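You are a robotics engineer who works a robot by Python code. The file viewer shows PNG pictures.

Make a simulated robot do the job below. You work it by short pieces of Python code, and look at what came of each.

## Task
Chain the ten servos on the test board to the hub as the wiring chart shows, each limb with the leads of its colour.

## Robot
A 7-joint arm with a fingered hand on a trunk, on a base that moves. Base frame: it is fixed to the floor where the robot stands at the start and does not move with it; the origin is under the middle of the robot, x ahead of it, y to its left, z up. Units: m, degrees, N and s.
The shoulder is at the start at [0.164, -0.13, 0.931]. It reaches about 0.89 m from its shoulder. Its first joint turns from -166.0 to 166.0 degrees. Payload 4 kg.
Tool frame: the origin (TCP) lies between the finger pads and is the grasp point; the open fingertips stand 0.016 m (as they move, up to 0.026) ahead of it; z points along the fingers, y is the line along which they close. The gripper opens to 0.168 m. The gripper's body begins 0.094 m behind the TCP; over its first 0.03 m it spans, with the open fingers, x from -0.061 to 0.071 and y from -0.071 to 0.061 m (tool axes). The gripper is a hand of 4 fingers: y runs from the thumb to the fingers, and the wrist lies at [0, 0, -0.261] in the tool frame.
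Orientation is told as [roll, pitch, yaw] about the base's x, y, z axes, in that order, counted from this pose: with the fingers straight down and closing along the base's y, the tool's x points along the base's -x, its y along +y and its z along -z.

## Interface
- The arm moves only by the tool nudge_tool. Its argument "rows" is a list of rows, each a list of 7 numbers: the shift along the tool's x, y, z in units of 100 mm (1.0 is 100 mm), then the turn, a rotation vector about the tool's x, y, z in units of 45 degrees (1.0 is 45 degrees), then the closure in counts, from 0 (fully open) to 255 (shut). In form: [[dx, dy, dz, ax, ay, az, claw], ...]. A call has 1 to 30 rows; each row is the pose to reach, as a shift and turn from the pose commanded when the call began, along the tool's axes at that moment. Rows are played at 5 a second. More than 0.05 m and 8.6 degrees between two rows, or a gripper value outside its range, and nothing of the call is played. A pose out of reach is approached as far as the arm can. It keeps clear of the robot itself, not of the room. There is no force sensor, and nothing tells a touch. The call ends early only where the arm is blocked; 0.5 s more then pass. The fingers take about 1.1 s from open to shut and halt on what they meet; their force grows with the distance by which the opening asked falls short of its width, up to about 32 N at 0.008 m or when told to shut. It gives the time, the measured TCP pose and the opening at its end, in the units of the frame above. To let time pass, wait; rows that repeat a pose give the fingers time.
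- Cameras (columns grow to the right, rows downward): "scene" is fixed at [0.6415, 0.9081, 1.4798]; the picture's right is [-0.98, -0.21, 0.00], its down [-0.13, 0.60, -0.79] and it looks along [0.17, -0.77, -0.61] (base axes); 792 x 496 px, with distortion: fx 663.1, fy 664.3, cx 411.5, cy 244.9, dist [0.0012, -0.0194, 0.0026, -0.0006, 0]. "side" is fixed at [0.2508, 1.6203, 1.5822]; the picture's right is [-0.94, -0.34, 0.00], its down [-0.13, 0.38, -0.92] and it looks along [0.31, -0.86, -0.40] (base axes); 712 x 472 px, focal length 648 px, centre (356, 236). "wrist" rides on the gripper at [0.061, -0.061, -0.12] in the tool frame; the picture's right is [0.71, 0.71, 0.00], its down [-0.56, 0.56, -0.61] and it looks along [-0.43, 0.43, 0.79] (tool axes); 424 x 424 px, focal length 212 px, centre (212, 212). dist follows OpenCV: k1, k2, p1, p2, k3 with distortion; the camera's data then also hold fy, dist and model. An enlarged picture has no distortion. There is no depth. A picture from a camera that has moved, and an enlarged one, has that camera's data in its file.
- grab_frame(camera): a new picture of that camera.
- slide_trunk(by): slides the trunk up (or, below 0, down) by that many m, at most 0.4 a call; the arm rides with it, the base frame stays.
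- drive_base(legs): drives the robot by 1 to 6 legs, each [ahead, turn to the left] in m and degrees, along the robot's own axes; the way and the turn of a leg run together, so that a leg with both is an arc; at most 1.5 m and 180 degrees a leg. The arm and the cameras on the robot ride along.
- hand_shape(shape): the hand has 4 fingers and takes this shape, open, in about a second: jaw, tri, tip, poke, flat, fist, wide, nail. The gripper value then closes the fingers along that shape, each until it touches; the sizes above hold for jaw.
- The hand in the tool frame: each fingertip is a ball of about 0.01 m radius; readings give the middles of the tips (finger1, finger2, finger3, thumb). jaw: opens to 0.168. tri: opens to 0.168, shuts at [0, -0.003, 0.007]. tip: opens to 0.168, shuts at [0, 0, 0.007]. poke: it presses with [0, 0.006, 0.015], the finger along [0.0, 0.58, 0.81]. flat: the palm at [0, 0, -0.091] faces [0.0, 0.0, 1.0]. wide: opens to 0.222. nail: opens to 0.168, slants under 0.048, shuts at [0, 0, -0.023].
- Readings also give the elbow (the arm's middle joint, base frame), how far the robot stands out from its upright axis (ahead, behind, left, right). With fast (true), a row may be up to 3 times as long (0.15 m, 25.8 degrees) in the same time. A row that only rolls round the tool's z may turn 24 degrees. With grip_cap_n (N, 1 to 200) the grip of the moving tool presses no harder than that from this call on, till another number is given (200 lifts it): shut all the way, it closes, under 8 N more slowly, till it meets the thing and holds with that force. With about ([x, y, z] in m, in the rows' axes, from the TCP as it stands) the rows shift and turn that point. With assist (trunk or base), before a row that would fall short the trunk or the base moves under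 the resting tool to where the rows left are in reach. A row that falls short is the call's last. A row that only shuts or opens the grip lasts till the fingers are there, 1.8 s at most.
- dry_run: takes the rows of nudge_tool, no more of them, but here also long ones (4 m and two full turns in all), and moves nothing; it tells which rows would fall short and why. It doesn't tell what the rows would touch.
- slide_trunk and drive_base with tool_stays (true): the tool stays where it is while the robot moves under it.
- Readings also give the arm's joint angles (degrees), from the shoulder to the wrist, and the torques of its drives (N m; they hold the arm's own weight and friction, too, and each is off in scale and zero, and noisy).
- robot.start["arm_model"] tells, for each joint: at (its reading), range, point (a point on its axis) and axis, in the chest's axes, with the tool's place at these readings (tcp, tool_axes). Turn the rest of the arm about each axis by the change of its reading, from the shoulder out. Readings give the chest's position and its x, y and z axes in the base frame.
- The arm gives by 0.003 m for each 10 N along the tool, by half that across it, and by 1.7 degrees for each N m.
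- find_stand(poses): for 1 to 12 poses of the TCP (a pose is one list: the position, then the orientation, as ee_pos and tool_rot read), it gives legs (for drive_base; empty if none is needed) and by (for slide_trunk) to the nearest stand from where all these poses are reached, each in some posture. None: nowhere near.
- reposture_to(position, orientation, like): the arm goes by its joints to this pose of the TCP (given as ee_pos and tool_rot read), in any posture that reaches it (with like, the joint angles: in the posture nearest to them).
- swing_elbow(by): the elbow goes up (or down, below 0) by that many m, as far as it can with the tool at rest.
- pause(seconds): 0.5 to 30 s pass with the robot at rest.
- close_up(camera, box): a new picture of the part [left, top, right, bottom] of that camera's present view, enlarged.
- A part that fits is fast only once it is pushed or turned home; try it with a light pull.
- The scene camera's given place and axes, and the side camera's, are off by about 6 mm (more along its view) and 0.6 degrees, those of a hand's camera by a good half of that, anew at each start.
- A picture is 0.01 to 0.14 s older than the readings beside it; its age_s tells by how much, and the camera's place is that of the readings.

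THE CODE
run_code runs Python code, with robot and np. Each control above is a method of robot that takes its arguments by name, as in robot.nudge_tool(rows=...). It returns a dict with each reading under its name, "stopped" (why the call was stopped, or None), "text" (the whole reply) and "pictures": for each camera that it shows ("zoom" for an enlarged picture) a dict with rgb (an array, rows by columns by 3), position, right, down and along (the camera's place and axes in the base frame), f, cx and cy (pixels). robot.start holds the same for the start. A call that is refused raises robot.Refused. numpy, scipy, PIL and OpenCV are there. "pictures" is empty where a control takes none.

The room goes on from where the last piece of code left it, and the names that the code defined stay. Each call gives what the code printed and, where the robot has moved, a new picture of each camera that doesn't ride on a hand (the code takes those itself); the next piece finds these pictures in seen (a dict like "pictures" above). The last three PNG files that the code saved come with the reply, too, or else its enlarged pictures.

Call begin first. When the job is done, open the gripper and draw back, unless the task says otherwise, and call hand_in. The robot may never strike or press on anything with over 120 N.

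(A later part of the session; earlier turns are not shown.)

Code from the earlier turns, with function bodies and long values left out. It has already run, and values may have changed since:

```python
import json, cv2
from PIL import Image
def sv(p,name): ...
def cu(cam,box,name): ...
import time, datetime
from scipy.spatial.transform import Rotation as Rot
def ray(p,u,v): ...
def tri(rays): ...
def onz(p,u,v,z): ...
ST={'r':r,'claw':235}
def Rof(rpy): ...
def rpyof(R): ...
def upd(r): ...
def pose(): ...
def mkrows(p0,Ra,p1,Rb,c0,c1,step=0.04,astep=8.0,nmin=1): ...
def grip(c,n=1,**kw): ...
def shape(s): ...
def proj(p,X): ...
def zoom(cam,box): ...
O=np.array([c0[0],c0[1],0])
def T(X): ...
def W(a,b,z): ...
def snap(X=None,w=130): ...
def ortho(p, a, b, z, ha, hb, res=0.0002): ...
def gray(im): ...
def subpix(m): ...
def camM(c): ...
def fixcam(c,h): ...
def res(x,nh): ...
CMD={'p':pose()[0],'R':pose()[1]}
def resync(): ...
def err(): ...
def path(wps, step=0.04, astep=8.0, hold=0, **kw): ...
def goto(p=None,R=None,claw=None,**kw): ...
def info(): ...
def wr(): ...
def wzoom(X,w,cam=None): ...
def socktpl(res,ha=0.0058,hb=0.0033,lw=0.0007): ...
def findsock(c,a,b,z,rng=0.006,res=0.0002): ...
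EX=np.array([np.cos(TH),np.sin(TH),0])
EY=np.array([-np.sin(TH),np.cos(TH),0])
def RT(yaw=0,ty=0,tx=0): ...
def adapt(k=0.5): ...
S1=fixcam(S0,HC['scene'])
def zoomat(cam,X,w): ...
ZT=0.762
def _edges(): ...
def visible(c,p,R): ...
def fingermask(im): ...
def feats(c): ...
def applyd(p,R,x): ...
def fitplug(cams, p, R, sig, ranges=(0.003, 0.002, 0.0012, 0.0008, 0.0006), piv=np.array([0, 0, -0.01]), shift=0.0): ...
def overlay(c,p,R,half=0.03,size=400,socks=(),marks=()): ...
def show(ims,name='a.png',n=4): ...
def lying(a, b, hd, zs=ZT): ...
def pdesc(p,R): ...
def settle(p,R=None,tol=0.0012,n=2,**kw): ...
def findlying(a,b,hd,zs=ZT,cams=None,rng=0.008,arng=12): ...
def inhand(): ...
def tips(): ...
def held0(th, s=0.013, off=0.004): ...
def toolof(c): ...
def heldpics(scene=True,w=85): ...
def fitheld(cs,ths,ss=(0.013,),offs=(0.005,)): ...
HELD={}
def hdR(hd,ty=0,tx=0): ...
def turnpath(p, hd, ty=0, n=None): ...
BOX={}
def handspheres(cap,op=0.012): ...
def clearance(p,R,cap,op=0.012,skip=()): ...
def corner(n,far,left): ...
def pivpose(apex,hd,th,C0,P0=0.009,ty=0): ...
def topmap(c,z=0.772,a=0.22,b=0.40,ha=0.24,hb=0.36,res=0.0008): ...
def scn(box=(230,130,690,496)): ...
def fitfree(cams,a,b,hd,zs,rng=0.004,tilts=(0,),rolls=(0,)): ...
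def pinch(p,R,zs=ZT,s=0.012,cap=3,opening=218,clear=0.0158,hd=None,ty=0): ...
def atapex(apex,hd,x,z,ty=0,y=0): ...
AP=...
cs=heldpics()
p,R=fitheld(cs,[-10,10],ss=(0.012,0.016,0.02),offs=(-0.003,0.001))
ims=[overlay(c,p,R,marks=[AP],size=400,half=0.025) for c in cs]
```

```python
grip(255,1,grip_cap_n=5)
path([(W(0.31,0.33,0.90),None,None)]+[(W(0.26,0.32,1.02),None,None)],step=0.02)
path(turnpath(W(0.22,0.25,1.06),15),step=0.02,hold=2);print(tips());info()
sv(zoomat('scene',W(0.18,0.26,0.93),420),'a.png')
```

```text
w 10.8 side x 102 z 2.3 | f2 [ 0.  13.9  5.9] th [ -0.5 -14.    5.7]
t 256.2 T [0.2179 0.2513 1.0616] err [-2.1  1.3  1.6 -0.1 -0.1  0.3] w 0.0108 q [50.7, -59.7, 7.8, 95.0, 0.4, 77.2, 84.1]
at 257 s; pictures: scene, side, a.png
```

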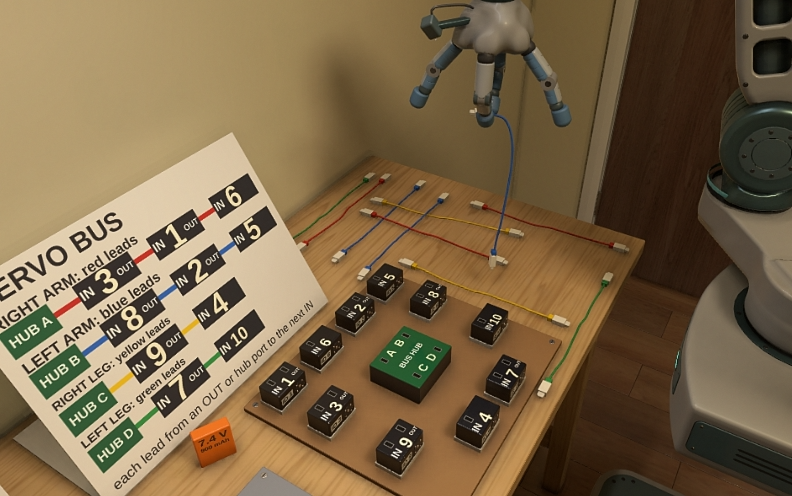

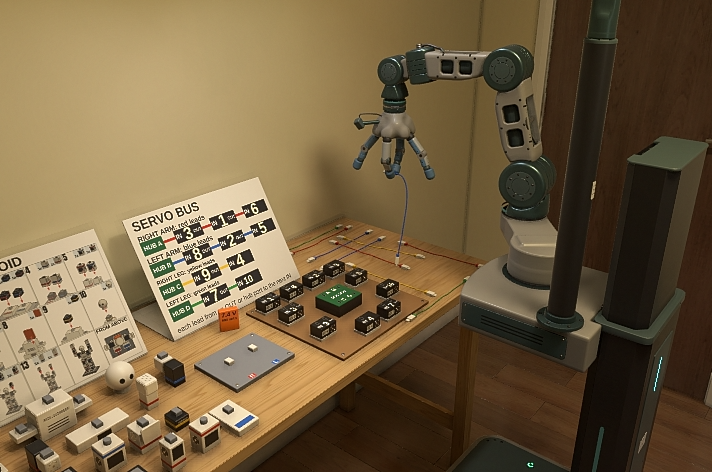

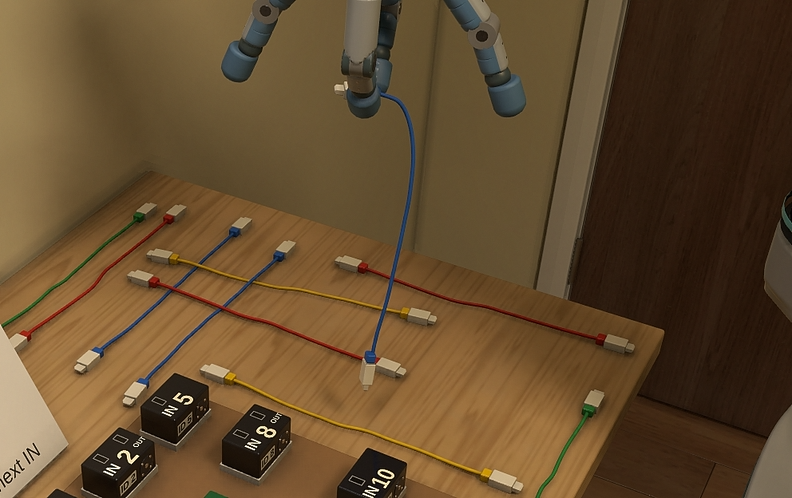

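```python
def lay(start,end,hd,L=0.255,zs=ZT,n=8,zend=0.03):
    # start: where the hanging plug touches down; end: where the TCP ends (table coordinates)
    s_=W(*start,0);e=W(*end,0);u=(e-s_)/np.linalg.norm(e-s_);wps=[]
    a=s_+u*0.03+[0,0,zs+L+0.02]
    path(turnpath(a+[0,0,0.015],hd),step=0.02,hold=4)
    D=np.linalg.norm(e-s_)-0.03
    for k in range(1,n+1):
        t=k/n*np.pi/2
        wps.append((s_+u*(0.03+D*(0.5*np.sin(t)+0.5*k/n))+[0,0,zs+zend+(L+0.02-zend)*(0.5*np.cos(t)+0.5*(1-k/n))],None,None))
    path(wps,step=0.02,hold=1)
lay((0.075,0.255),(0.315,0.255),17)
goto(W(0.315,0.255,ZT+0.0165),step=0.008,hold=1)
grip(210,1,grip_cap_n=3)
settle(W(0.315,0.257,0.812),hdR(0),claw=200);ST['hd']=0
cams=[wzoom(W(0.325,0.255,0.768),85),zoomat('scene',W(0.325,0.255,0.768),110)]
p,R=fitfree(cams,0.324,0.255,0,ZT)
show([overlay(c,p,R) for c in cams])
```

```text
centre [0.3236 0.2597 0.7633] heading 20.9 down -3.8 widthaxis az -68.8 el -4.2 [51, 40]
at 272 s; pictures: scene, side, a.png
```

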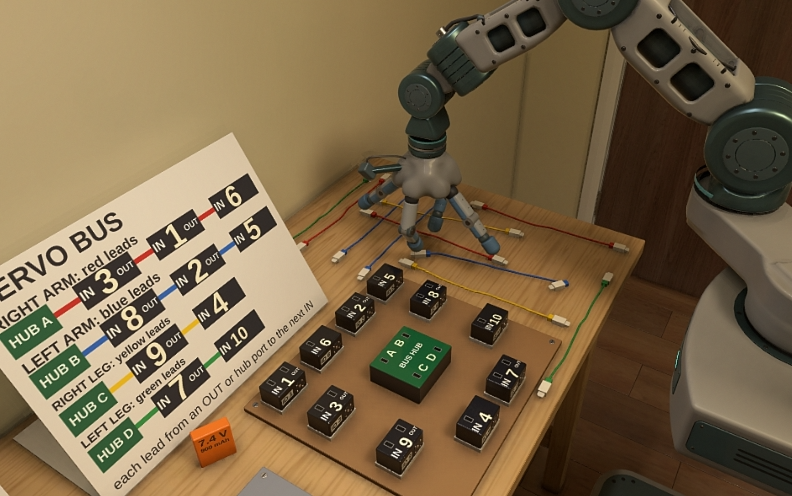

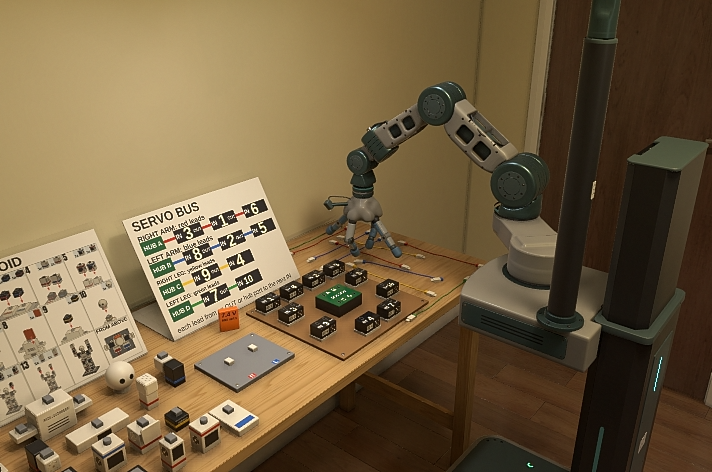

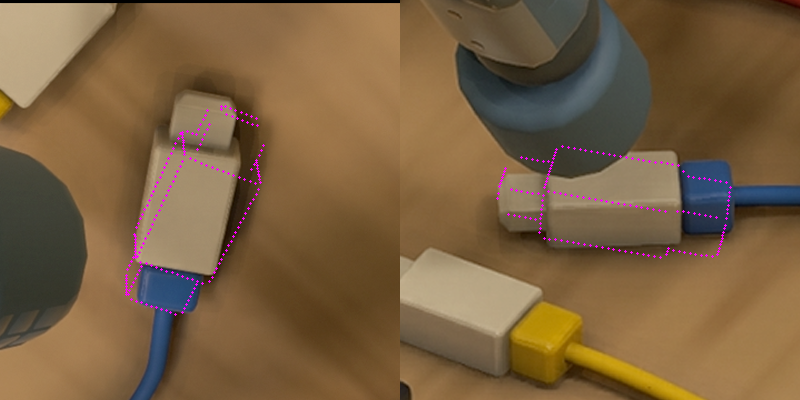

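```python
def colmask(im,col):
    f=cv2.GaussianBlur(im,(0,0),0.8).astype(np.float32)+1;r,g,b=f[...,0],f[...,1],f[...,2]
    if col=='white': return (b/r>0.56)&(b/r<0.86)&(g/r>0.78)&(g/r<0.97)&(r>70)
    if col=='blue': return (b>1.5*r)&(b>1.25*g)&(b>35)
    if col=='red': return (r>2.3*g)&(r>60)
    if col=='green': return (g>1.35*r)&(g>1.35*b)&(g>35)
    if col=='yellow': return (b/r<0.24)&(g/r>0.6)&(r>90)
def guessplug(c,a,b,zs,col,rng=0.03):
    res=0.0004;h=rng+0.025;im=ortho(c,a,b,zs+0.007,h,h,res)
    wm=cv2.GaussianBlur(colmask(im,'white').astype(np.float32),(0,0),1);cm=cv2.GaussianBlur(colmask(im,col).astype(np.float32),(0,0),1)
    n=53;yy,xx=np.mgrid[-n:n+1,-n:n+1]*res;best=[]
    for hd in range(-180,180,6):
        t=np.radians(hd);u=-yy*np.cos(t)-xx*np.sin(t);v=yy*np.sin(t)-xx*np.cos(t)
        body=(abs(u)<0.00975)&(abs(v)<0.00635);nose=(u>0)&(u<0.0165)&(abs(v)<0.0044);boot=(u<-0.0100)&(u>-0.0172)&(abs(v)<0.0049)
        ring=(abs(u)<0.018)&(abs(v)<0.011)&~(abs(v)<0.008)
        kw=((body|nose)*1.0-ring*0.7-boot*0.5).astype(np.float32);kw/=(body|nose).sum();kc=(boot/boot.sum()).astype(np.float32)
        s_=cv2.filter2D(wm,-1,kw,borderType=cv2.BORDER_CONSTANT)+0.7*cv2.filter2D(cm,-1,kc,borderType=cv2.BORDER_CONSTANT)
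        m=int(0.025/res);s_=s_[m:-m,m:-m];_,v_,_,(x,y)=cv2.minMaxLoc(s_)
        best.append((v_,a+h-(y+m+.5)*res,b+h-(x+m+.5)*res,hd))
    return max(best)
def locate(a,b,col,zs=ZT,rng=0.02,scene=True,side=False):
    X=W(a,b,zs+0.005);c=wr();w=float(np.clip(2*(rng+0.022)*212/((X-c['position'])@c['along']),80,300))
    cams=[wzoom(X,w,c)];v,a,b,hd=guessplug(cams[0],a,b,zs,col,rng);print('guess %.2f %.4f %.4f %d'%(v,a,b,hd))
    X=W(a,b,zs+0.005);cams=[wzoom(X,76,c)]+([zoomat('scene',X,110)] if scene else [])
    best=None
    for da,db in((0,0),(.002,0),(-.002,0),(0,.002),(0,-.002)):
        for ro in ((0,90) if side else (0,)):
            p,R=lying(a+da,b+db,hd,zs+(0.002 if ro else 0));R=R@Rot.from_euler('z',ro,degrees=True).as_matrix()
            o=fitplug(cams,p,R,[0.001,0.003,0.003,0.15,0.08,0.08] if not ro else [.003,.001,.003,.08,.15,.08],ranges=(0.002,0.0012,0.0008),shift=0.001)
            if best is None or sum(o[2])>sum(best[2]): best=o
    p,R,q,x=fitplug(cams,best[0],best[1],[0.002,0.002,0.002,0.1,0.1,0.1],ranges=(0.0008,0.0006),shift=0.001)
    print(pdesc(p,R),q);return p,R,[overlay(c,p,R,size=300,half=0.028) for c in cams]
t0=time.time();p,R,ims=locate(0.325,0.255,'blue');show(ims);print(time.time()-t0)
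```

```text
guess 1.48 0.3238 0.2626 36
centre [0.3242 0.2623 0.7652] heading 33.6 down -0.1 widthaxis az -56.4 el -1.7 [133, 47]
5.563552618026733
at 272 s; pictures: a.png
```

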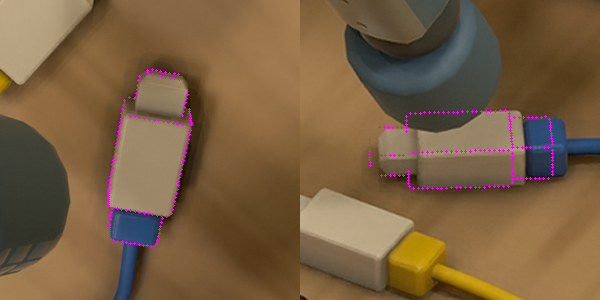

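```python
def corners(cap=2,names=None,minc=4):
    out=[]
    for n in (names or [k for k in BOX if k!='board']):
        for far in (0,1):
            for left in (0,1):
                bis=np.degrees(np.arctan2(1 if left else -1,1 if far else -1));ok=[]
                for d in (-20,-10,0,10,20):
                    c=clearance(*pivpose(corner(n,far,left),bis+d,90,(-0.0125,-0.0082)),cap)
                    m=min([v[0] for k,v in c.items() if k!='pinch']+[30]);pm=c.get('pinch',(30,))[0]
                    if m>=minc and pm>1.5: ok.append((int(bis+d),int(m)))
                if ok: out.append((n,far,left,ok))
    return out
for o in corners(): print(o)
ok=pinch(p,R,s=0.0095);cs=heldpics();p,R=fitheld(cs,[0],ss=(0.0095,),offs=(0.006,));show([overlay(c,p,R,size=300) for c in cs])
```

```text
('s1', 0, 1, [(125, 15), (135, 16), (145, 5)])
('s5', 0, 0, [(-155, 30), (-145, 21), (-135, 19), (-125, 16)])
('s5', 1, 0, [(-55, 15), (-45, 13)])
('s8', 0, 0, [(-125, 6), (-115, 21)])
('s8', 0, 1, [(135, 11)])
('s8', 1, 0, [(-55, 6), (-45, 17), (-35, 8)])
('s8', 1, 1, [(35, 7)])
('s10', 0, 0, [(-145, 7), (-135, 18), (-125, 7)])
('s10', 0, 1, [(135, 12), (145, 8)])
('s10', 1, 0, [(-65, 8), (-35, 10), (-25, 26)])
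('s10', 1, 1, [(25, 18), (35, 8)])
('s7', 0, 0, [(-145, 4), (-135, 15), (-125, 15)])
('s7', 1, 0, [(-55, 8), (-45, 12), (-35, 20), (-25, 10)])
('s4', 0, 1, [(125, 16), (135, 15)])
('s4', 1, 1, [(25, 10), (35, 20), (45, 13), (55, 9)])
('s9', 0, 0, [(-145, 8), (-135, 13)])
('s9', 0, 1, [(125, 6), (135, 18), (145, 8)])
('s9', 1, 0, [(-35, 7), (-25, 17)])
('s9', 1, 1, [(25, 25), (35, 9), (65, 6)])
('s3', 0, 0, [(-135, 10)])
('s3', 0, 1, [(115, 21), (125, 6)])
('s3', 1, 0, [(-35, 8)])
('s3', 1, 1, [(35, 8), (45, 18), (55, 6)])
('hub', 0, 0, [(-155, 8)])
('hub', 0, 1, [(155, 8)])
pinch [-1.5 -0.6  0.1  0.  -0.1 -0. ] w 7.3 side x 117 z -6.6 | f2 [ 0.  15.3  7.3] th [  0.2 -12.5   6.9]
lifted w 6.9 side x 115 z -5.2 | f2 [ 0.  15.3  7.3] th [ -0.3 -11.8   7. ]
held: pivot -0.3 side-lean 1.9 twist 8.7 | pinch at s=9.0 off=8.0 y=-1.8 [110, 53]
at 278 s; pictures: scene, side, a.png
```

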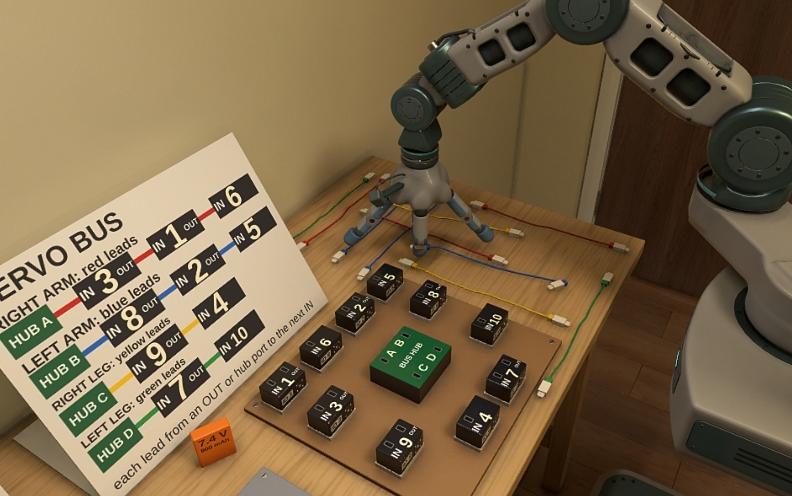

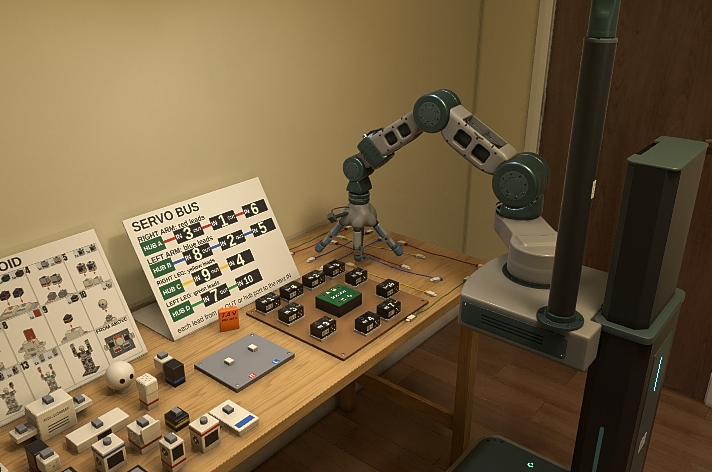

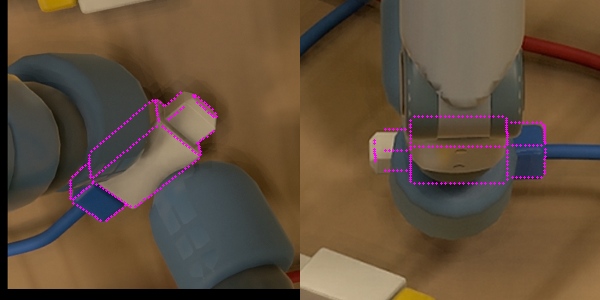

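```python
AP=corner('s10',1,1);hd=33;C0=(-0.012,-0.0082)
p0,R_=pivpose(AP,hd,0,C0)
goto(CMD['p']+[0,0,0.055],step=0.02,grip_cap_n=2)
path(turnpath(p0+[0,0,0.03],hd),step=0.03)
settle(p0+[0,0,0.005],tol=0.0008);info();print(tips())
ims=[];ims2=[];last=0
for th in [12,25,38,50,63,76,90]:
    p1,R1=pivpose(AP,hd,th,C0,P0=0.0095)
    goto(p1,R1,step=0.003,hold=1);print(th,np.round(err()[:3],1),tips())
    cs=heldpics();p,R=fitheld(cs,sorted({last,last+12}),ss=(0.009+0.004*np.sin(np.radians(last)),));last=round(np.degrees(np.arctan2(HELD['R'][2,2],HELD['R'][0,2])))
    ims.append(overlay(cs[0],p,R,size=260,half=0.025));ims2.append(overlay(cs[1],p,R,size=260,half=0.025))
    if ST['r']['grip_width']<0.003 or (th>=30 and last<th-25): break
show(ims+ims2,n=len(ims))
```

```text
t 283.2 T [0.1602 0.4109 0.8257] err [ 0.7 -0.3 -1.   0.   0.   0. ] w 0.0061 q [45.4, -80.7, 29.6, 116.0, -0.1, 34.6, 92.9]
w 6.1 side x 119 z -7.9 | f2 [ 0.  15.3  7.3] th [ -0.3 -11.8   7. ]
12 [ 1.5 -0.7 -0.4] w 6.1 side x 119 z -7.9 | f2 [ 0.  15.3  7.3] th [ -0.3 -11.8   7. ]
held: pivot 6.5 side-lean 2.7 twist 5.4 | pinch at s=9.8 off=8.5 y=-1.7 [97, 31]
25 [ 0.2 -1.8  0.5] w 6.0 side x 119 z -7.9 | f2 [ 0.  15.3  7.3] th [ -0.3 -11.8   7. ]
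held: pivot 18.6 side-lean 0.8 twist 14.5 | pinch at s=11.2 off=6.7 y=-2.0 [86, 49]
38 [-0.2 -1.3 -0.3] w 5.5 side x 119 z -7.9 | f2 [ 0.  16.4  8. ] th [ -0.2 -10.8   7.2]
held: pivot 32.3 side-lean -2.7 twist -7.4 | pinch at s=12.3 off=5.5 y=0.4 [66, 27]
50 [-0.5 -0.5 -1.2] w 5.3 side x 119 z -7.9 | f2 [ 0.3 11.6  6. ] th [-0.2 -9.4  5.9]
held: pivot 30.1 side-lean 5.0 twist -1.3 | pinch at s=12.7 off=10.0 y=-1.5 [22, 35]
63 [ 1.1 -1.3 -0. ] w 6.4 side x 119 z -7.9 | f2 [ 0.3 11.6  6. ] th [ 0.3 -8.5  5.1]
held: pivot 27.2 side-lean 1.1 twist -5.6 | pinch at s=11.5 off=8.9 y=-0.1 [17, 27]
at 287 s; pictures: scene, side, a.png
```

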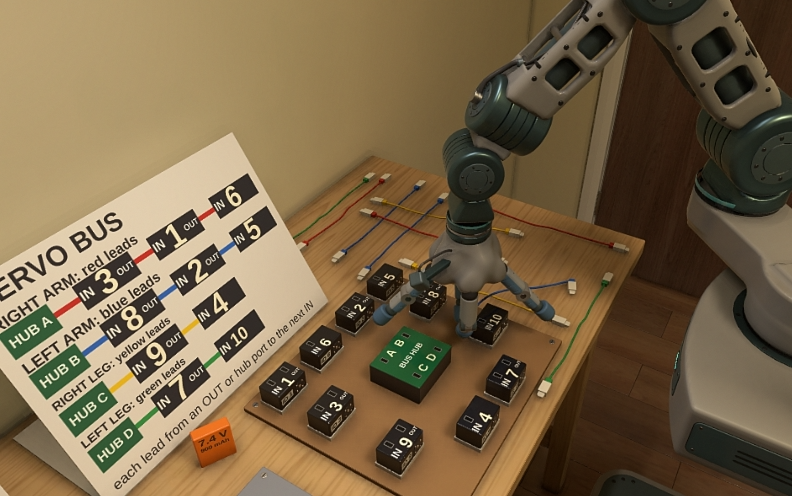

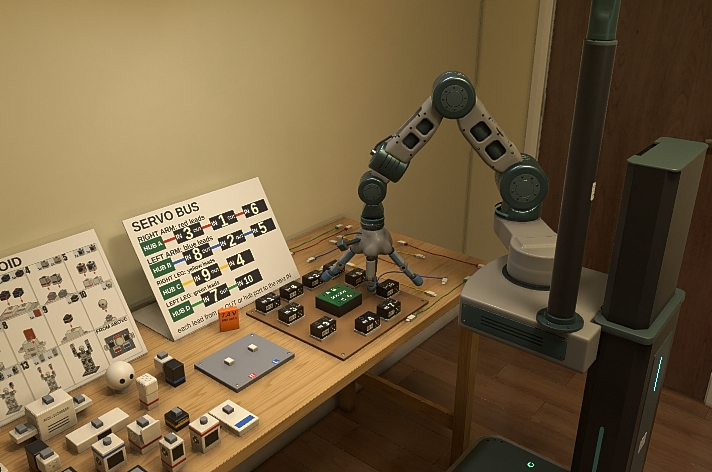

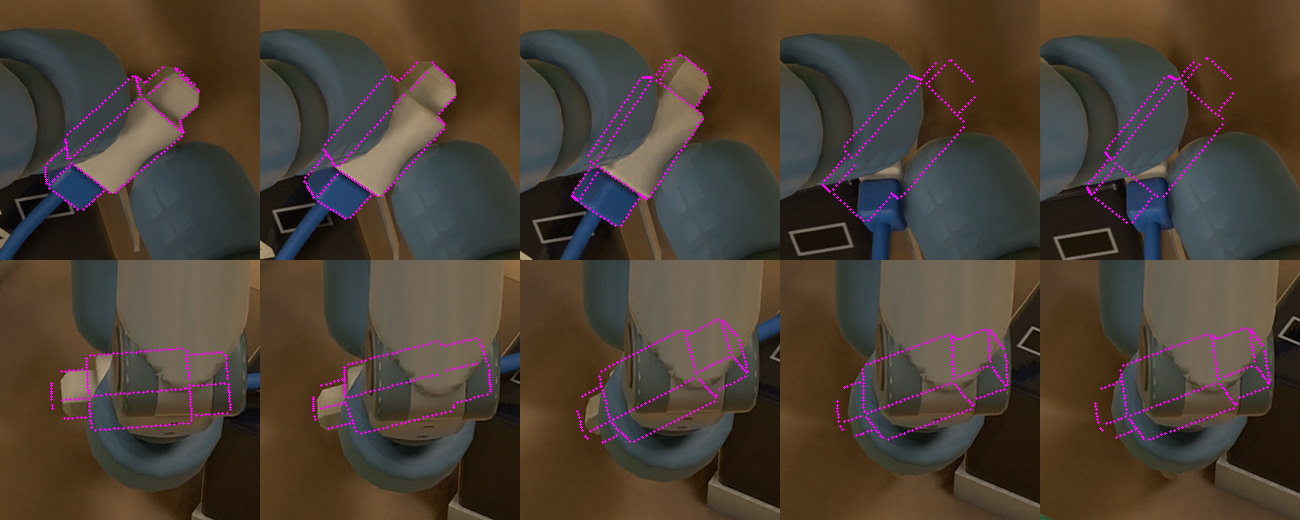

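```python
grip(215,1,grip_cap_n=3)
goto(CMD['p']+[0,0,0.05],step=0.012,hold=1)
X=AP+[0,0,-0.02]
ims=[wzoom(X,100)['rgb'],zoomat('scene',X,130)['rgb'][37:461,184:608]]
show(ims)
for c in [240,238,237,236]:
    grip(255,2);a=tips();grip(c,1);print(c,a,'->',tips());upd(robot.pause(seconds=1));print('     ',tips())
```

```text
240 w 0.0 side x 119 z -7.4 | f2 [-0.8  8.4  6.7] th [-0.2 -5.8  6.1] -> w 8.7 side x 124 z -11.7 | f2 [ 0.9 14.6  6.6] th [  0.6 -13.3   7. ]
      w 9.1 side x 124 z -11.7 | f2 [ 0.9 14.6  6.6] th [  0.6 -13.3   7. ]
238 w 0.0 side x 119 z -7.9 | f2 [0.  8.1 7.2] th [-0.3 -7.   6.8] -> w 9.6 side x 125 z -12.4 | f2 [-0.2 14.7  7. ] th [ -0.2 -15.4   7.4]
      w 9.7 side x 125 z -12.4 | f2 [-0.2 14.7  7. ] th [ -0.2 -15.4   7.4]
237 w 0.3 side x 118 z -7.2 | f2 [0.8 9.3 7. ] th [ 0.1 -7.5  7. ] -> w 12.0 side x 124 z -12.1 | f2 [ 0.  14.3  5.4] th [  0.  -14.6   6.9]
      w 12.2 side x 124 z -12.1 | f2 [ 0.  14.3  5.4] th [  0.  -14.6   6.9]
236 w 0.0 side x 118 z -8.3 | f2 [0.1 8.8 6.9] th [ 0.3 -4.9  6.6] -> w 12.8 side x 124 z -12.2 | f2 [-0.3 16.   7.5] th [ -1.  -15.8   6.7]
      w 12.8 side x 124 z -12.2 | f2 [-0.3 16.   7.5] th [ -1.  -15.8   6.7]
at 304 s; pictures: scene, side, a.png
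```

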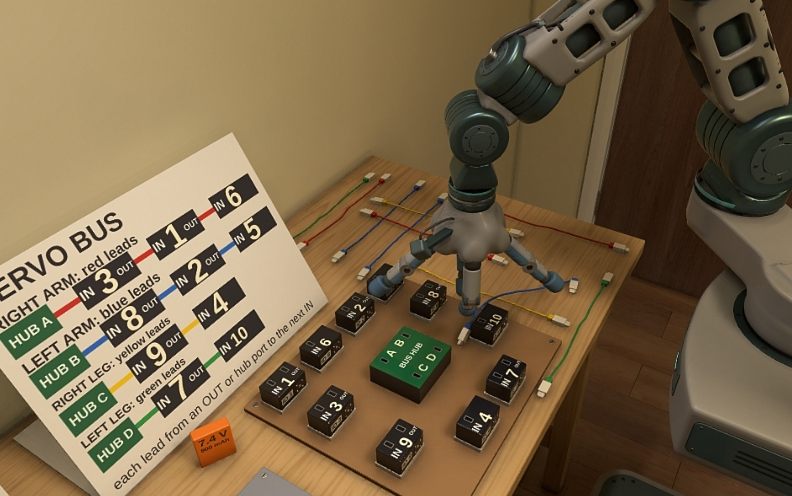

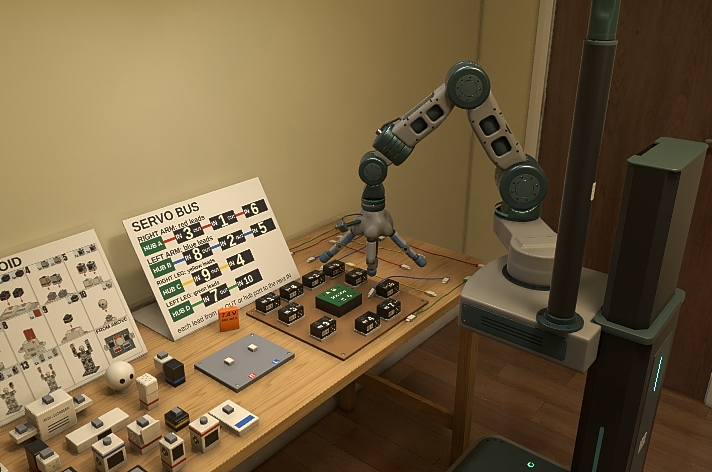

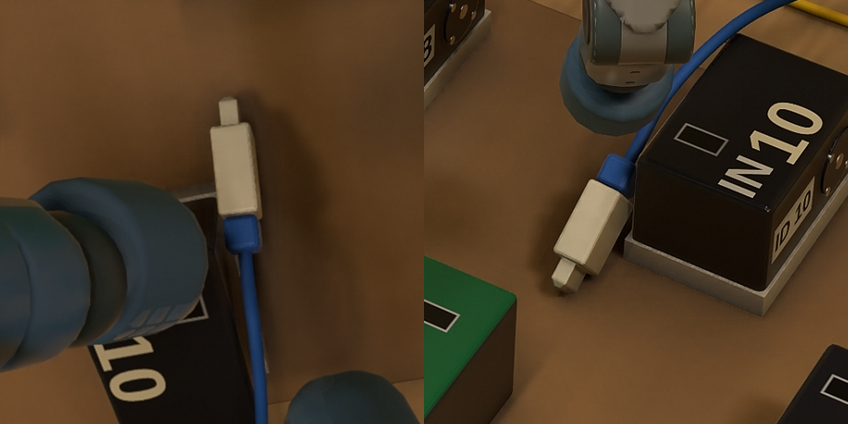

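```python
a,b,_=T(onz(S1,573,287,ZT+0.005));print(a,b)
goto(CMD['p']+[0,0,0.03],claw=200)
path(turnpath(W(a,b-0.01,0.87),110));settle(W(a+0.002,b-0.008,0.83));info()
p,R,ims=locate(a,b,'blue',side=True);show(ims+[cv2.resize(wr()['rgb'],(300,300))])
```

```text
0.06273377807280602 0.208794212740964
t 308.9 T [0.0652 0.2    0.8301] err [ 0.4 -0.8  0.1  0.   0.  -0. ] w 0.0364 q [76.6, -84.5, 17.8, 136.3, 0.0, 26.0, -11.8]
guess 1.55 0.0623 0.2048 102
centre [0.0632 0.2045 0.7643] heading 101.4 down 1.3 widthaxis az 11.4 el 1.4 [143, 63]
at 309 s; pictures: scene, side, a.png
```

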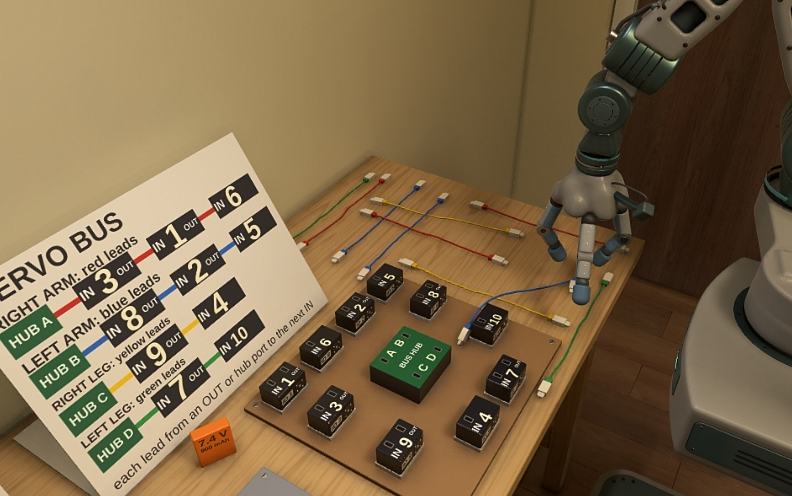

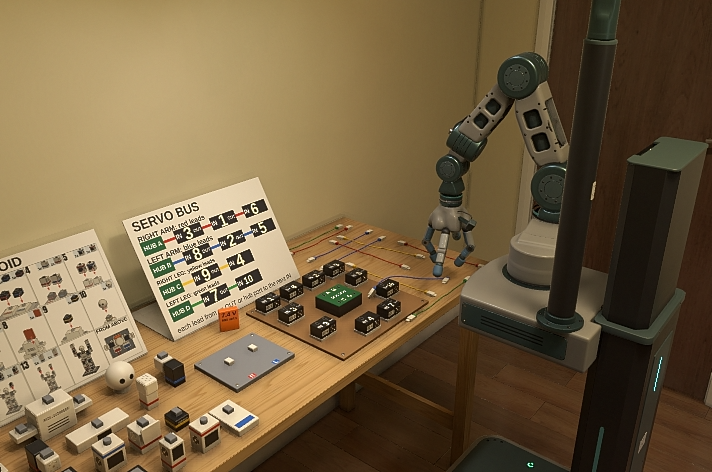

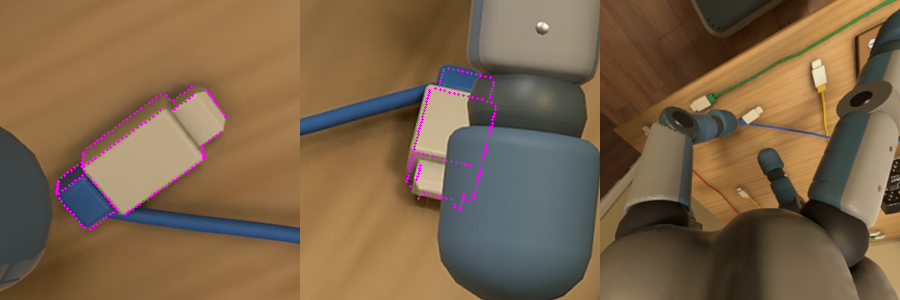

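```python
ok=pinch(p,R,s=0.004,opening=222)
ims=[]
def pair(X=None,w=110,ws=150):
    if X is None: X=pose()[0]-[0,0,0.01]
    return [cv2.resize(i,(320,320),interpolation=cv2.INTER_AREA) for i in (wzoom(X,w)['rgb'],zoomat('scene',X,ws)['rgb'][:,147:645])]
ims+=pair()
if ok:
    path(turnpath(CMD['p']+[0,0,0.03]+0.02*EX,170),step=0.02,hold=1);ims+=pair()
    path(turnpath(W(0.10,0.16,0.83),240),step=0.02,hold=1);ims+=pair();info();print(tips())
show(ims[::2]+ims[1::2],n=len(ims)//2)
```

```text
pinch [ 1.7 -0.1  1.7 -0.1 -0.1 -0.1] w 3.6 side x 116 z -6.9 | f2 [ 0.2 16.2  7.7] th [  0.4 -11.6   7.6]
lifted w 0.0 side x 116 z -6.9 | f2 [ 0.4 10.2  5.5] th [ 0.  -5.3  6.6]
at 315 s; pictures: scene, side, a.png
```

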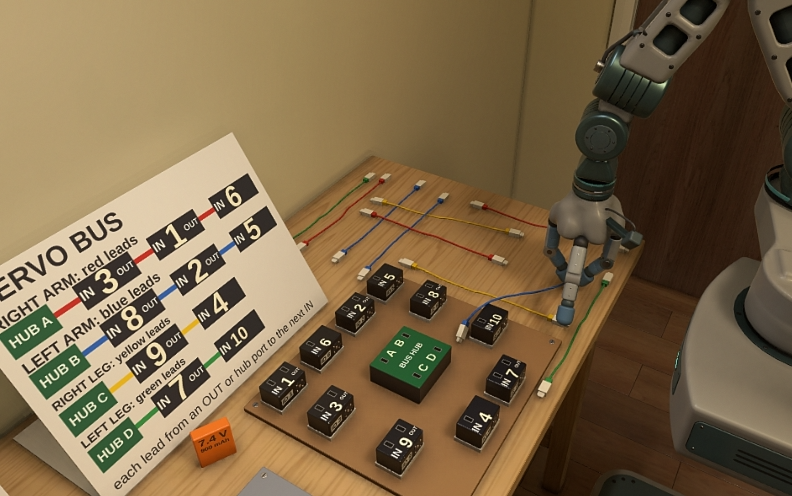

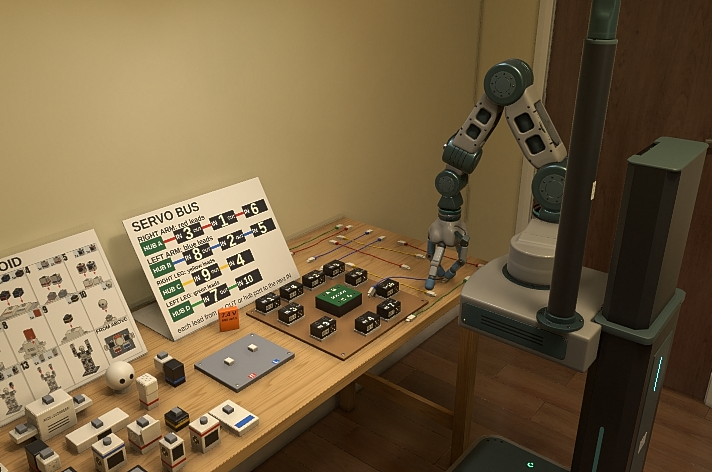

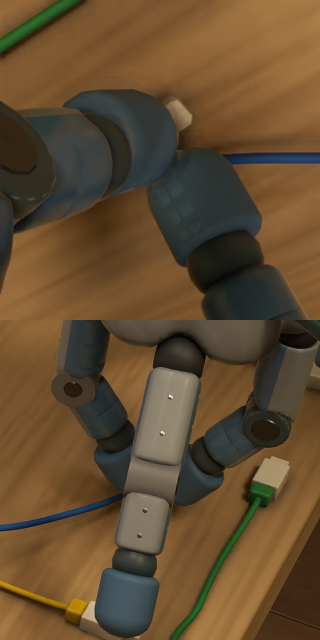

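```python
def pinch(p,R,zs=ZT,s=0.0115,cap=3,opening=218,hd=None,ty=0,lift=True):
    z=R[:,2];h=np.degrees(np.arctan2(z@EY,z@EX));G=p-z*s
    h0=ST['hd'] if hd is None else hd;h=h+360*round((h0-h)/360);ST['hd']=h
    Rg=hdR(h,ty);o=-Rg@[0,0,0.007]*[1,1,0]
    settle(np.r_[G[:2],zs+0.027]+o,Rg,claw=opening,tol=0.001,grip_cap_n=cap)
    goto(np.r_[G[:2],zs+0.019]+o,step=0.006,hold=1);adapt(0.6)
    goto(np.r_[G[:2],zs+0.0138]+o,step=0.003,hold=1);e=err()
    zc=pose()[0][2]
    goto(np.r_[G[:2],min(zc-0.0004,zs+0.0155)]+o)
    grip(255,2,grip_cap_n=cap);print('pinch',np.round(e,1),'contact z %.4f'%zc,tips())
    if lift: goto(CMD['p']+[0,0,0.016],step=0.008);print('lifted',tips())
    return ST['r']['grip_width']>0.003
settle(W(0.063,0.195,0.825),claw=200)
p,R,ims=locate(0.063,0.203,'blue',side=True);show(ims+[cv2.resize(wr()['rgb'],(300,300))])
```

```text
guess 1.55 0.0646 0.2002 96
centre [0.0647 0.2006 0.7662] heading 94.9 down -0.3 widthaxis az 4.9 el 2.3 [145, 14]
at 317 s; pictures: scene, side, a.png
```

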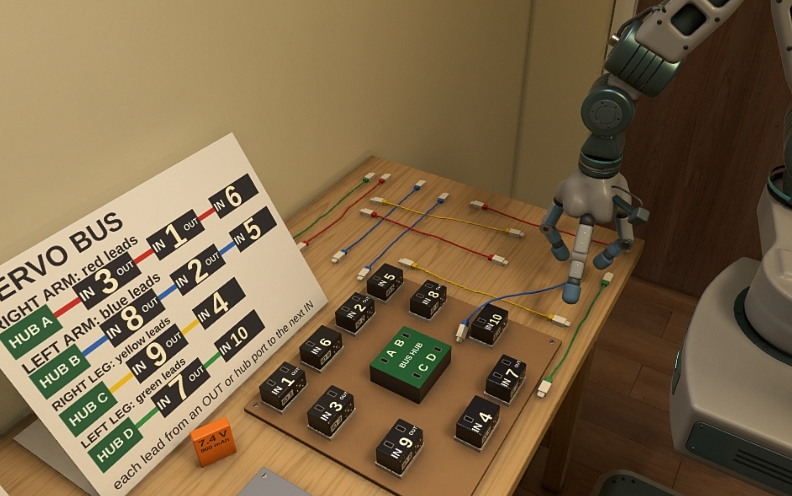

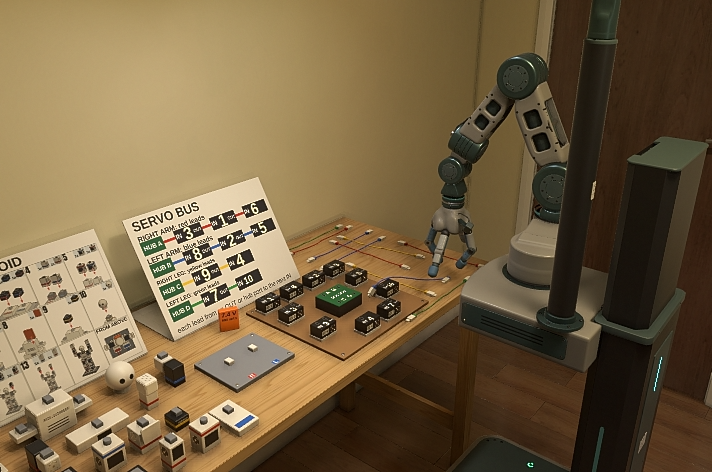

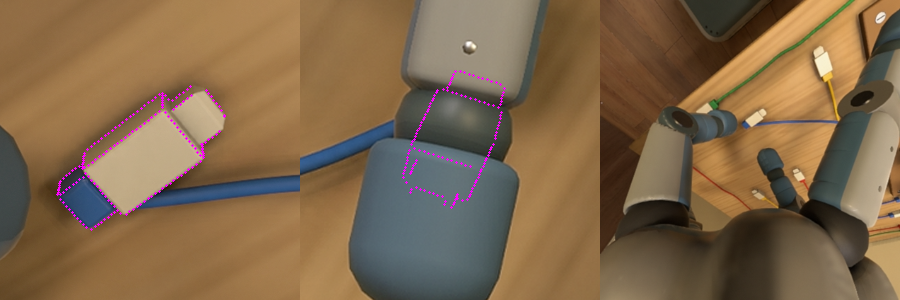

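```python
def carve(cams,col,box,res=0.0015,dil=1):
    a0,a1,b0,b1,z0,z1=box
    A,B,Z=np.meshgrid(np.arange(a0,a1,res),np.arange(b0,b1,res),np.arange(z0,z1,res),indexing='ij')
    P=np.c_[A.ravel(),B.ravel(),Z.ravel()]
    for c in cams:
        m=colmask(c['rgb'],col).astype(np.uint8);X=O+P[:,:1]*EX+P[:,1:2]*EY+P[:,2:]*[0,0,1]
        sc=c['f']/np.median((X-c['position'])@c['along']);k=max(1,int(round(dil*0.001*sc)))
        m=cv2.dilate(m,np.ones((2*k+1,2*k+1),np.uint8))
        uv=proj(c,X).astype(int);H,Wd=m.shape;ok=(uv[:,0]>=0)&(uv[:,0]<Wd)&(uv[:,1]>=0)&(uv[:,1]<H)
        ok[ok]=m[uv[ok,1],uv[ok,0]]>0;P=P[ok]
        if not len(P):break
    return P
path(turnpath(W(0.17,0.24,0.90),90),hold=2)
X=W(0.12,0.3,0.78)
cw=wzoom(X,230);cs_=zoomat('scene',X,220);cd=zoomat('side',X,140)
P=carve([cw,cs_],'blue',(0.04,0.2,0.17,0.42,0.762,0.83))
for b in np.arange(0.18,0.42,0.015):
    Q=P[abs(P[:,1]-b)<0.002]
    if len(Q): print(np.round(np.median(Q,0),4),len(Q),np.round(Q[:,2].std(),4))
show([cw['rgb'],cs_['rgb'][37:461,184:608]])
```

```text
[0.0655 0.1805 0.7635] 25 0.0015
[0.073 0.194 0.765] 27 0.0059
[0.079  0.2105 0.7665] 39 0.0028
[0.085  0.2255 0.7695] 33 0.0025
[0.0933 0.2405 0.7725] 32 0.0025
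[0.1    0.2555 0.7762] 32 0.0023
[0.1075 0.2705 0.78  ] 27 0.002
[0.1165 0.284  0.786 ] 26 0.0018
[0.1225 0.3005 0.792 ] 26 0.0022
[0.13   0.3155 0.7965] 26 0.0019
[0.1375 0.329  0.8017] 32 0.0025
[0.145  0.3448 0.8047] 38 0.0028
[0.151  0.3605 0.8047] 50 0.0037
[0.157  0.3748 0.8025] 58 0.0047
[0.163 0.389 0.78 ] 19 0.0019
at 318 s; pictures: scene, side, a.png
```

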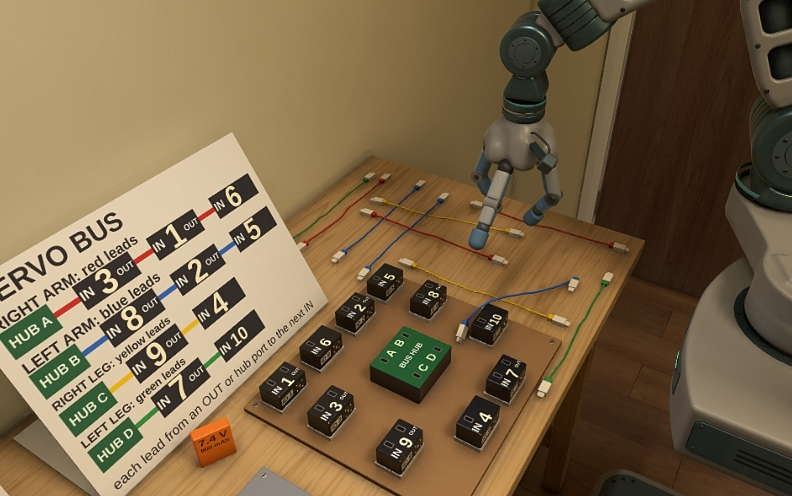

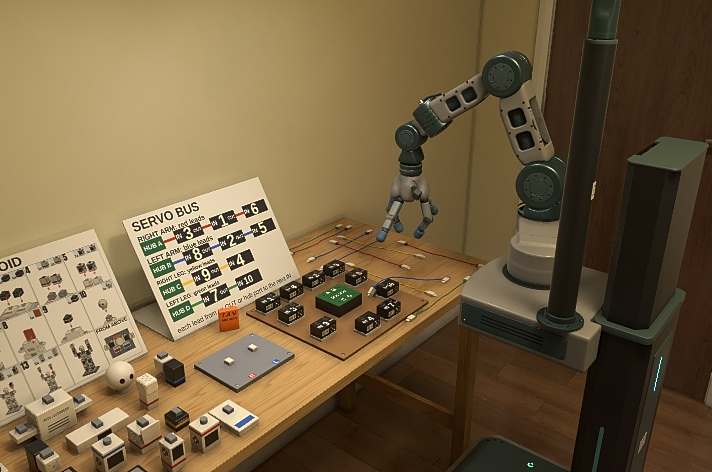

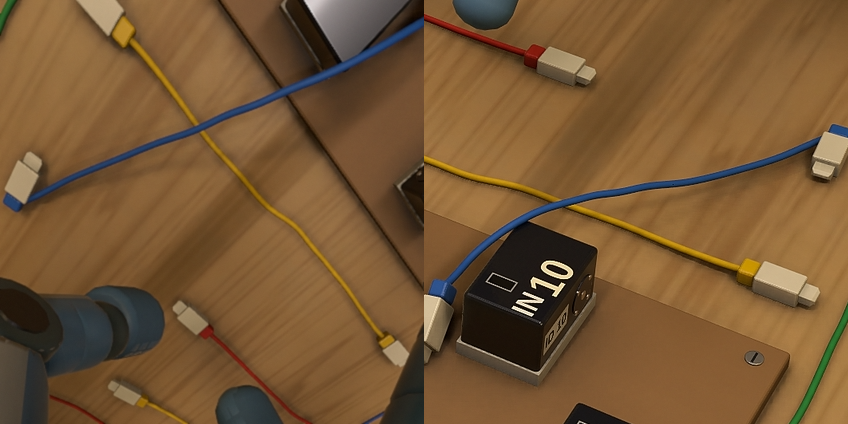

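```python
Pc=W(0.1225,0.3005,0.792+0.003);print(clearance(Pc,hdR(64),3,0.024))
path(turnpath(Pc+[0,0,0.04],64));goto(Pc,claw=218,step=0.012,hold=1)
grip(255,2,grip_cap_n=3);print(tips())
goto(Pc+[0,0,0.06]+0.015*EX,step=0.015,hold=1);ims=pair(w=200,ws=300)
path(turnpath(W(0.19,0.25,0.86),10),step=0.015)
path(turnpath(W(0.20,0.245,0.83),0),step=0.015,hold=1);ims+=pair(w=200,ws=300)
show(ims)
```

```text
{'rear': (np.float64(25.5), 'table'), 'front': (np.float64(6.9), 's10')}
w 0.1 side x 124 z -12.2 | f2 [ 0.   9.7 10.2] th [ 0.2 -5.9  9.5]
at 328 s; pictures: scene, side, a.png
```

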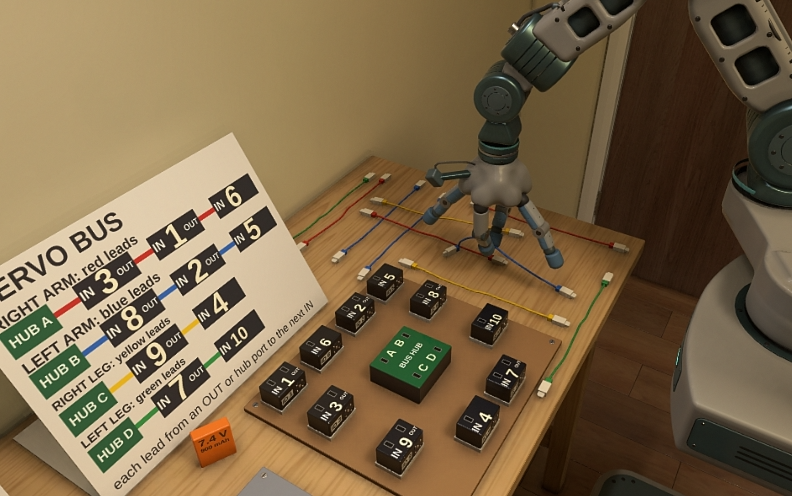

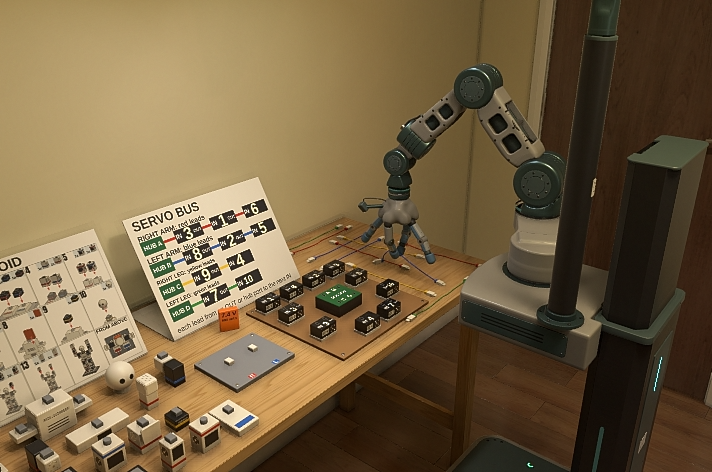

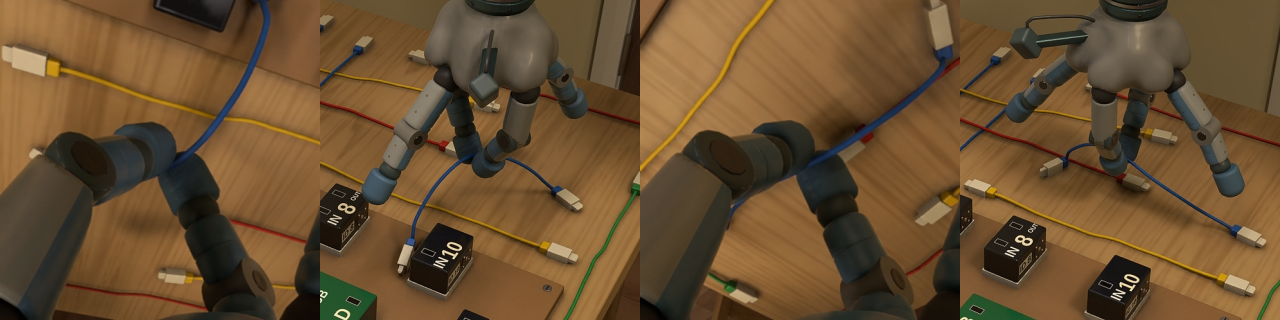

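```python
path([(W(0.19,0.245,0.805),None,None),(W(0.185,0.245,0.785),None,None)],step=0.01,hold=1)
grip(205,1);goto(W(0.22,0.24,0.87),hold=2)
c=wr();Image.fromarray(topmap(c,z=0.767,a=0.2,b=0.25,ha=0.19,hb=0.1,res=0.0006)).save('a.png')
sv(zoomat('scene',W(0.2,0.25,0.77),230),'b.png')
```

```text
at 331 s; pictures: scene, side, a.png, b.png
```

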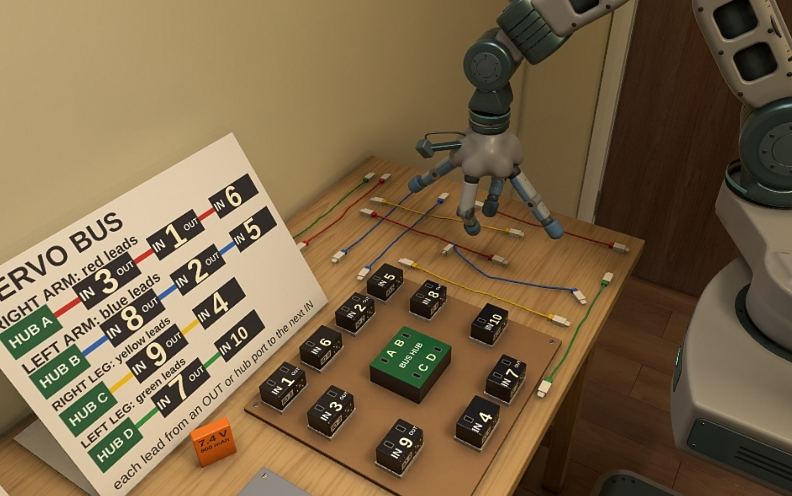

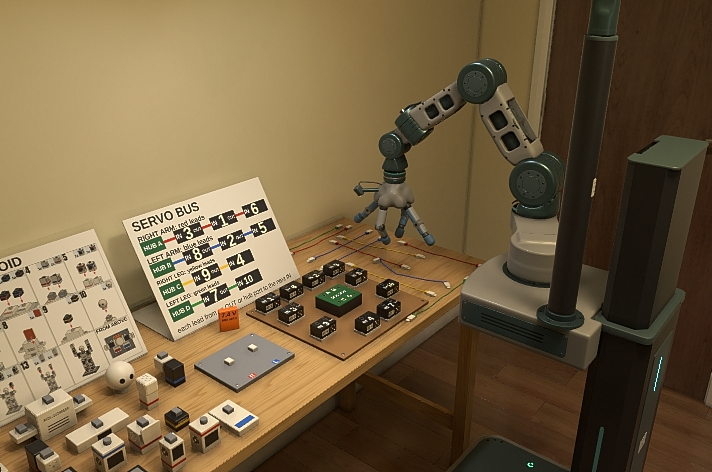

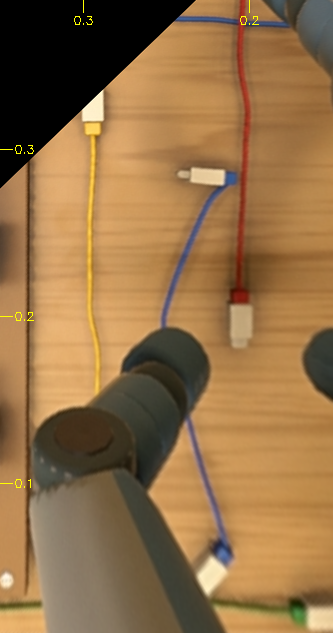

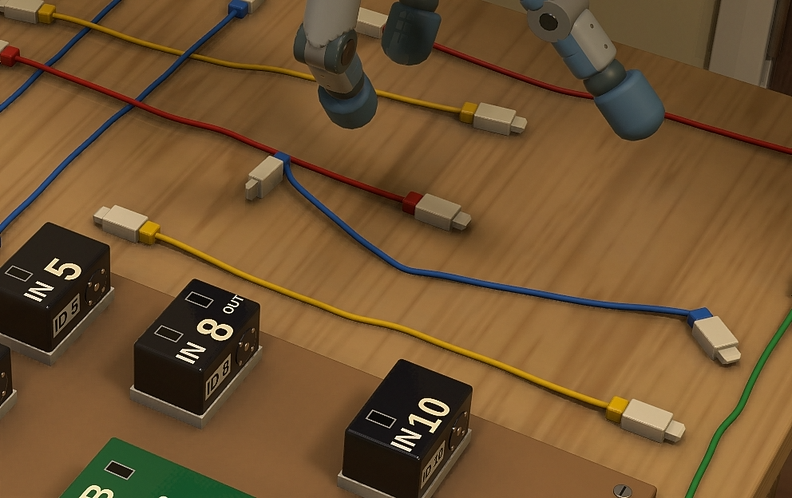

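```python
path(turnpath(W(0.06,0.215,0.87),140));settle(W(0.056,0.218,0.825),claw=200)
p,R,ims=locate(0.05,0.225,'blue')
ok=pinch(p,R,s=0.0115)
if ok:
    AP=corner('s8',0,1);hd=135
    goto(CMD['p']+[0,0,0.05],step=0.02)
    path(turnpath(atapex(AP,hd,-0.003,0.04)[0],hd),step=0.025)
    settle(*atapex(AP,hd,-0.003,0.023),tol=0.0008);info();print(tips())
    cs=heldpics();p,R=fitheld(cs,[0],ss=(0.0115,),offs=(0.006,));ims+=[overlay(c,p,R,marks=[AP],size=300,half=0.025) for c in cs]
show(ims)
```

```text
guess 1.57 0.0460 0.2246 138
centre [0.046  0.2248 0.7653] heading 139.7 down -0.0 widthaxis az 49.7 el -0.4 [131, 123]
pinch [ 1.  -0.4  2.4 -0.1 -0.   0.1] contact z 0.7782 w 5.0 side x 112 z -4.4 | f2 [ 0.2 12.9  7. ] th [  0.1 -14.1   6.9]
lifted w 4.9 side x 112 z -3.1 | f2 [ 0.2 12.9  7. ] th [  0.1 -14.1   6.9]
t 350.2 T [0.2177 0.4058 0.8271] err [ 0.5 -2.1 -0.4 -0.  -0.2 -0. ] w 0.0 q [44.6, -74.9, 32.0, 103.7, 0.3, 44.3, -14.8]
w 0.0 side x 113 z -2.8 | f2 [0.2 7.1 7.5] th [-0.3 -8.4  6.6]
held: pivot 0.9 side-lean 8.2 twist 12.2 | pinch at s=9.4 off=8.8 y=-0.3 [18, 29]
at 350 s; pictures: scene, side, a.png
```

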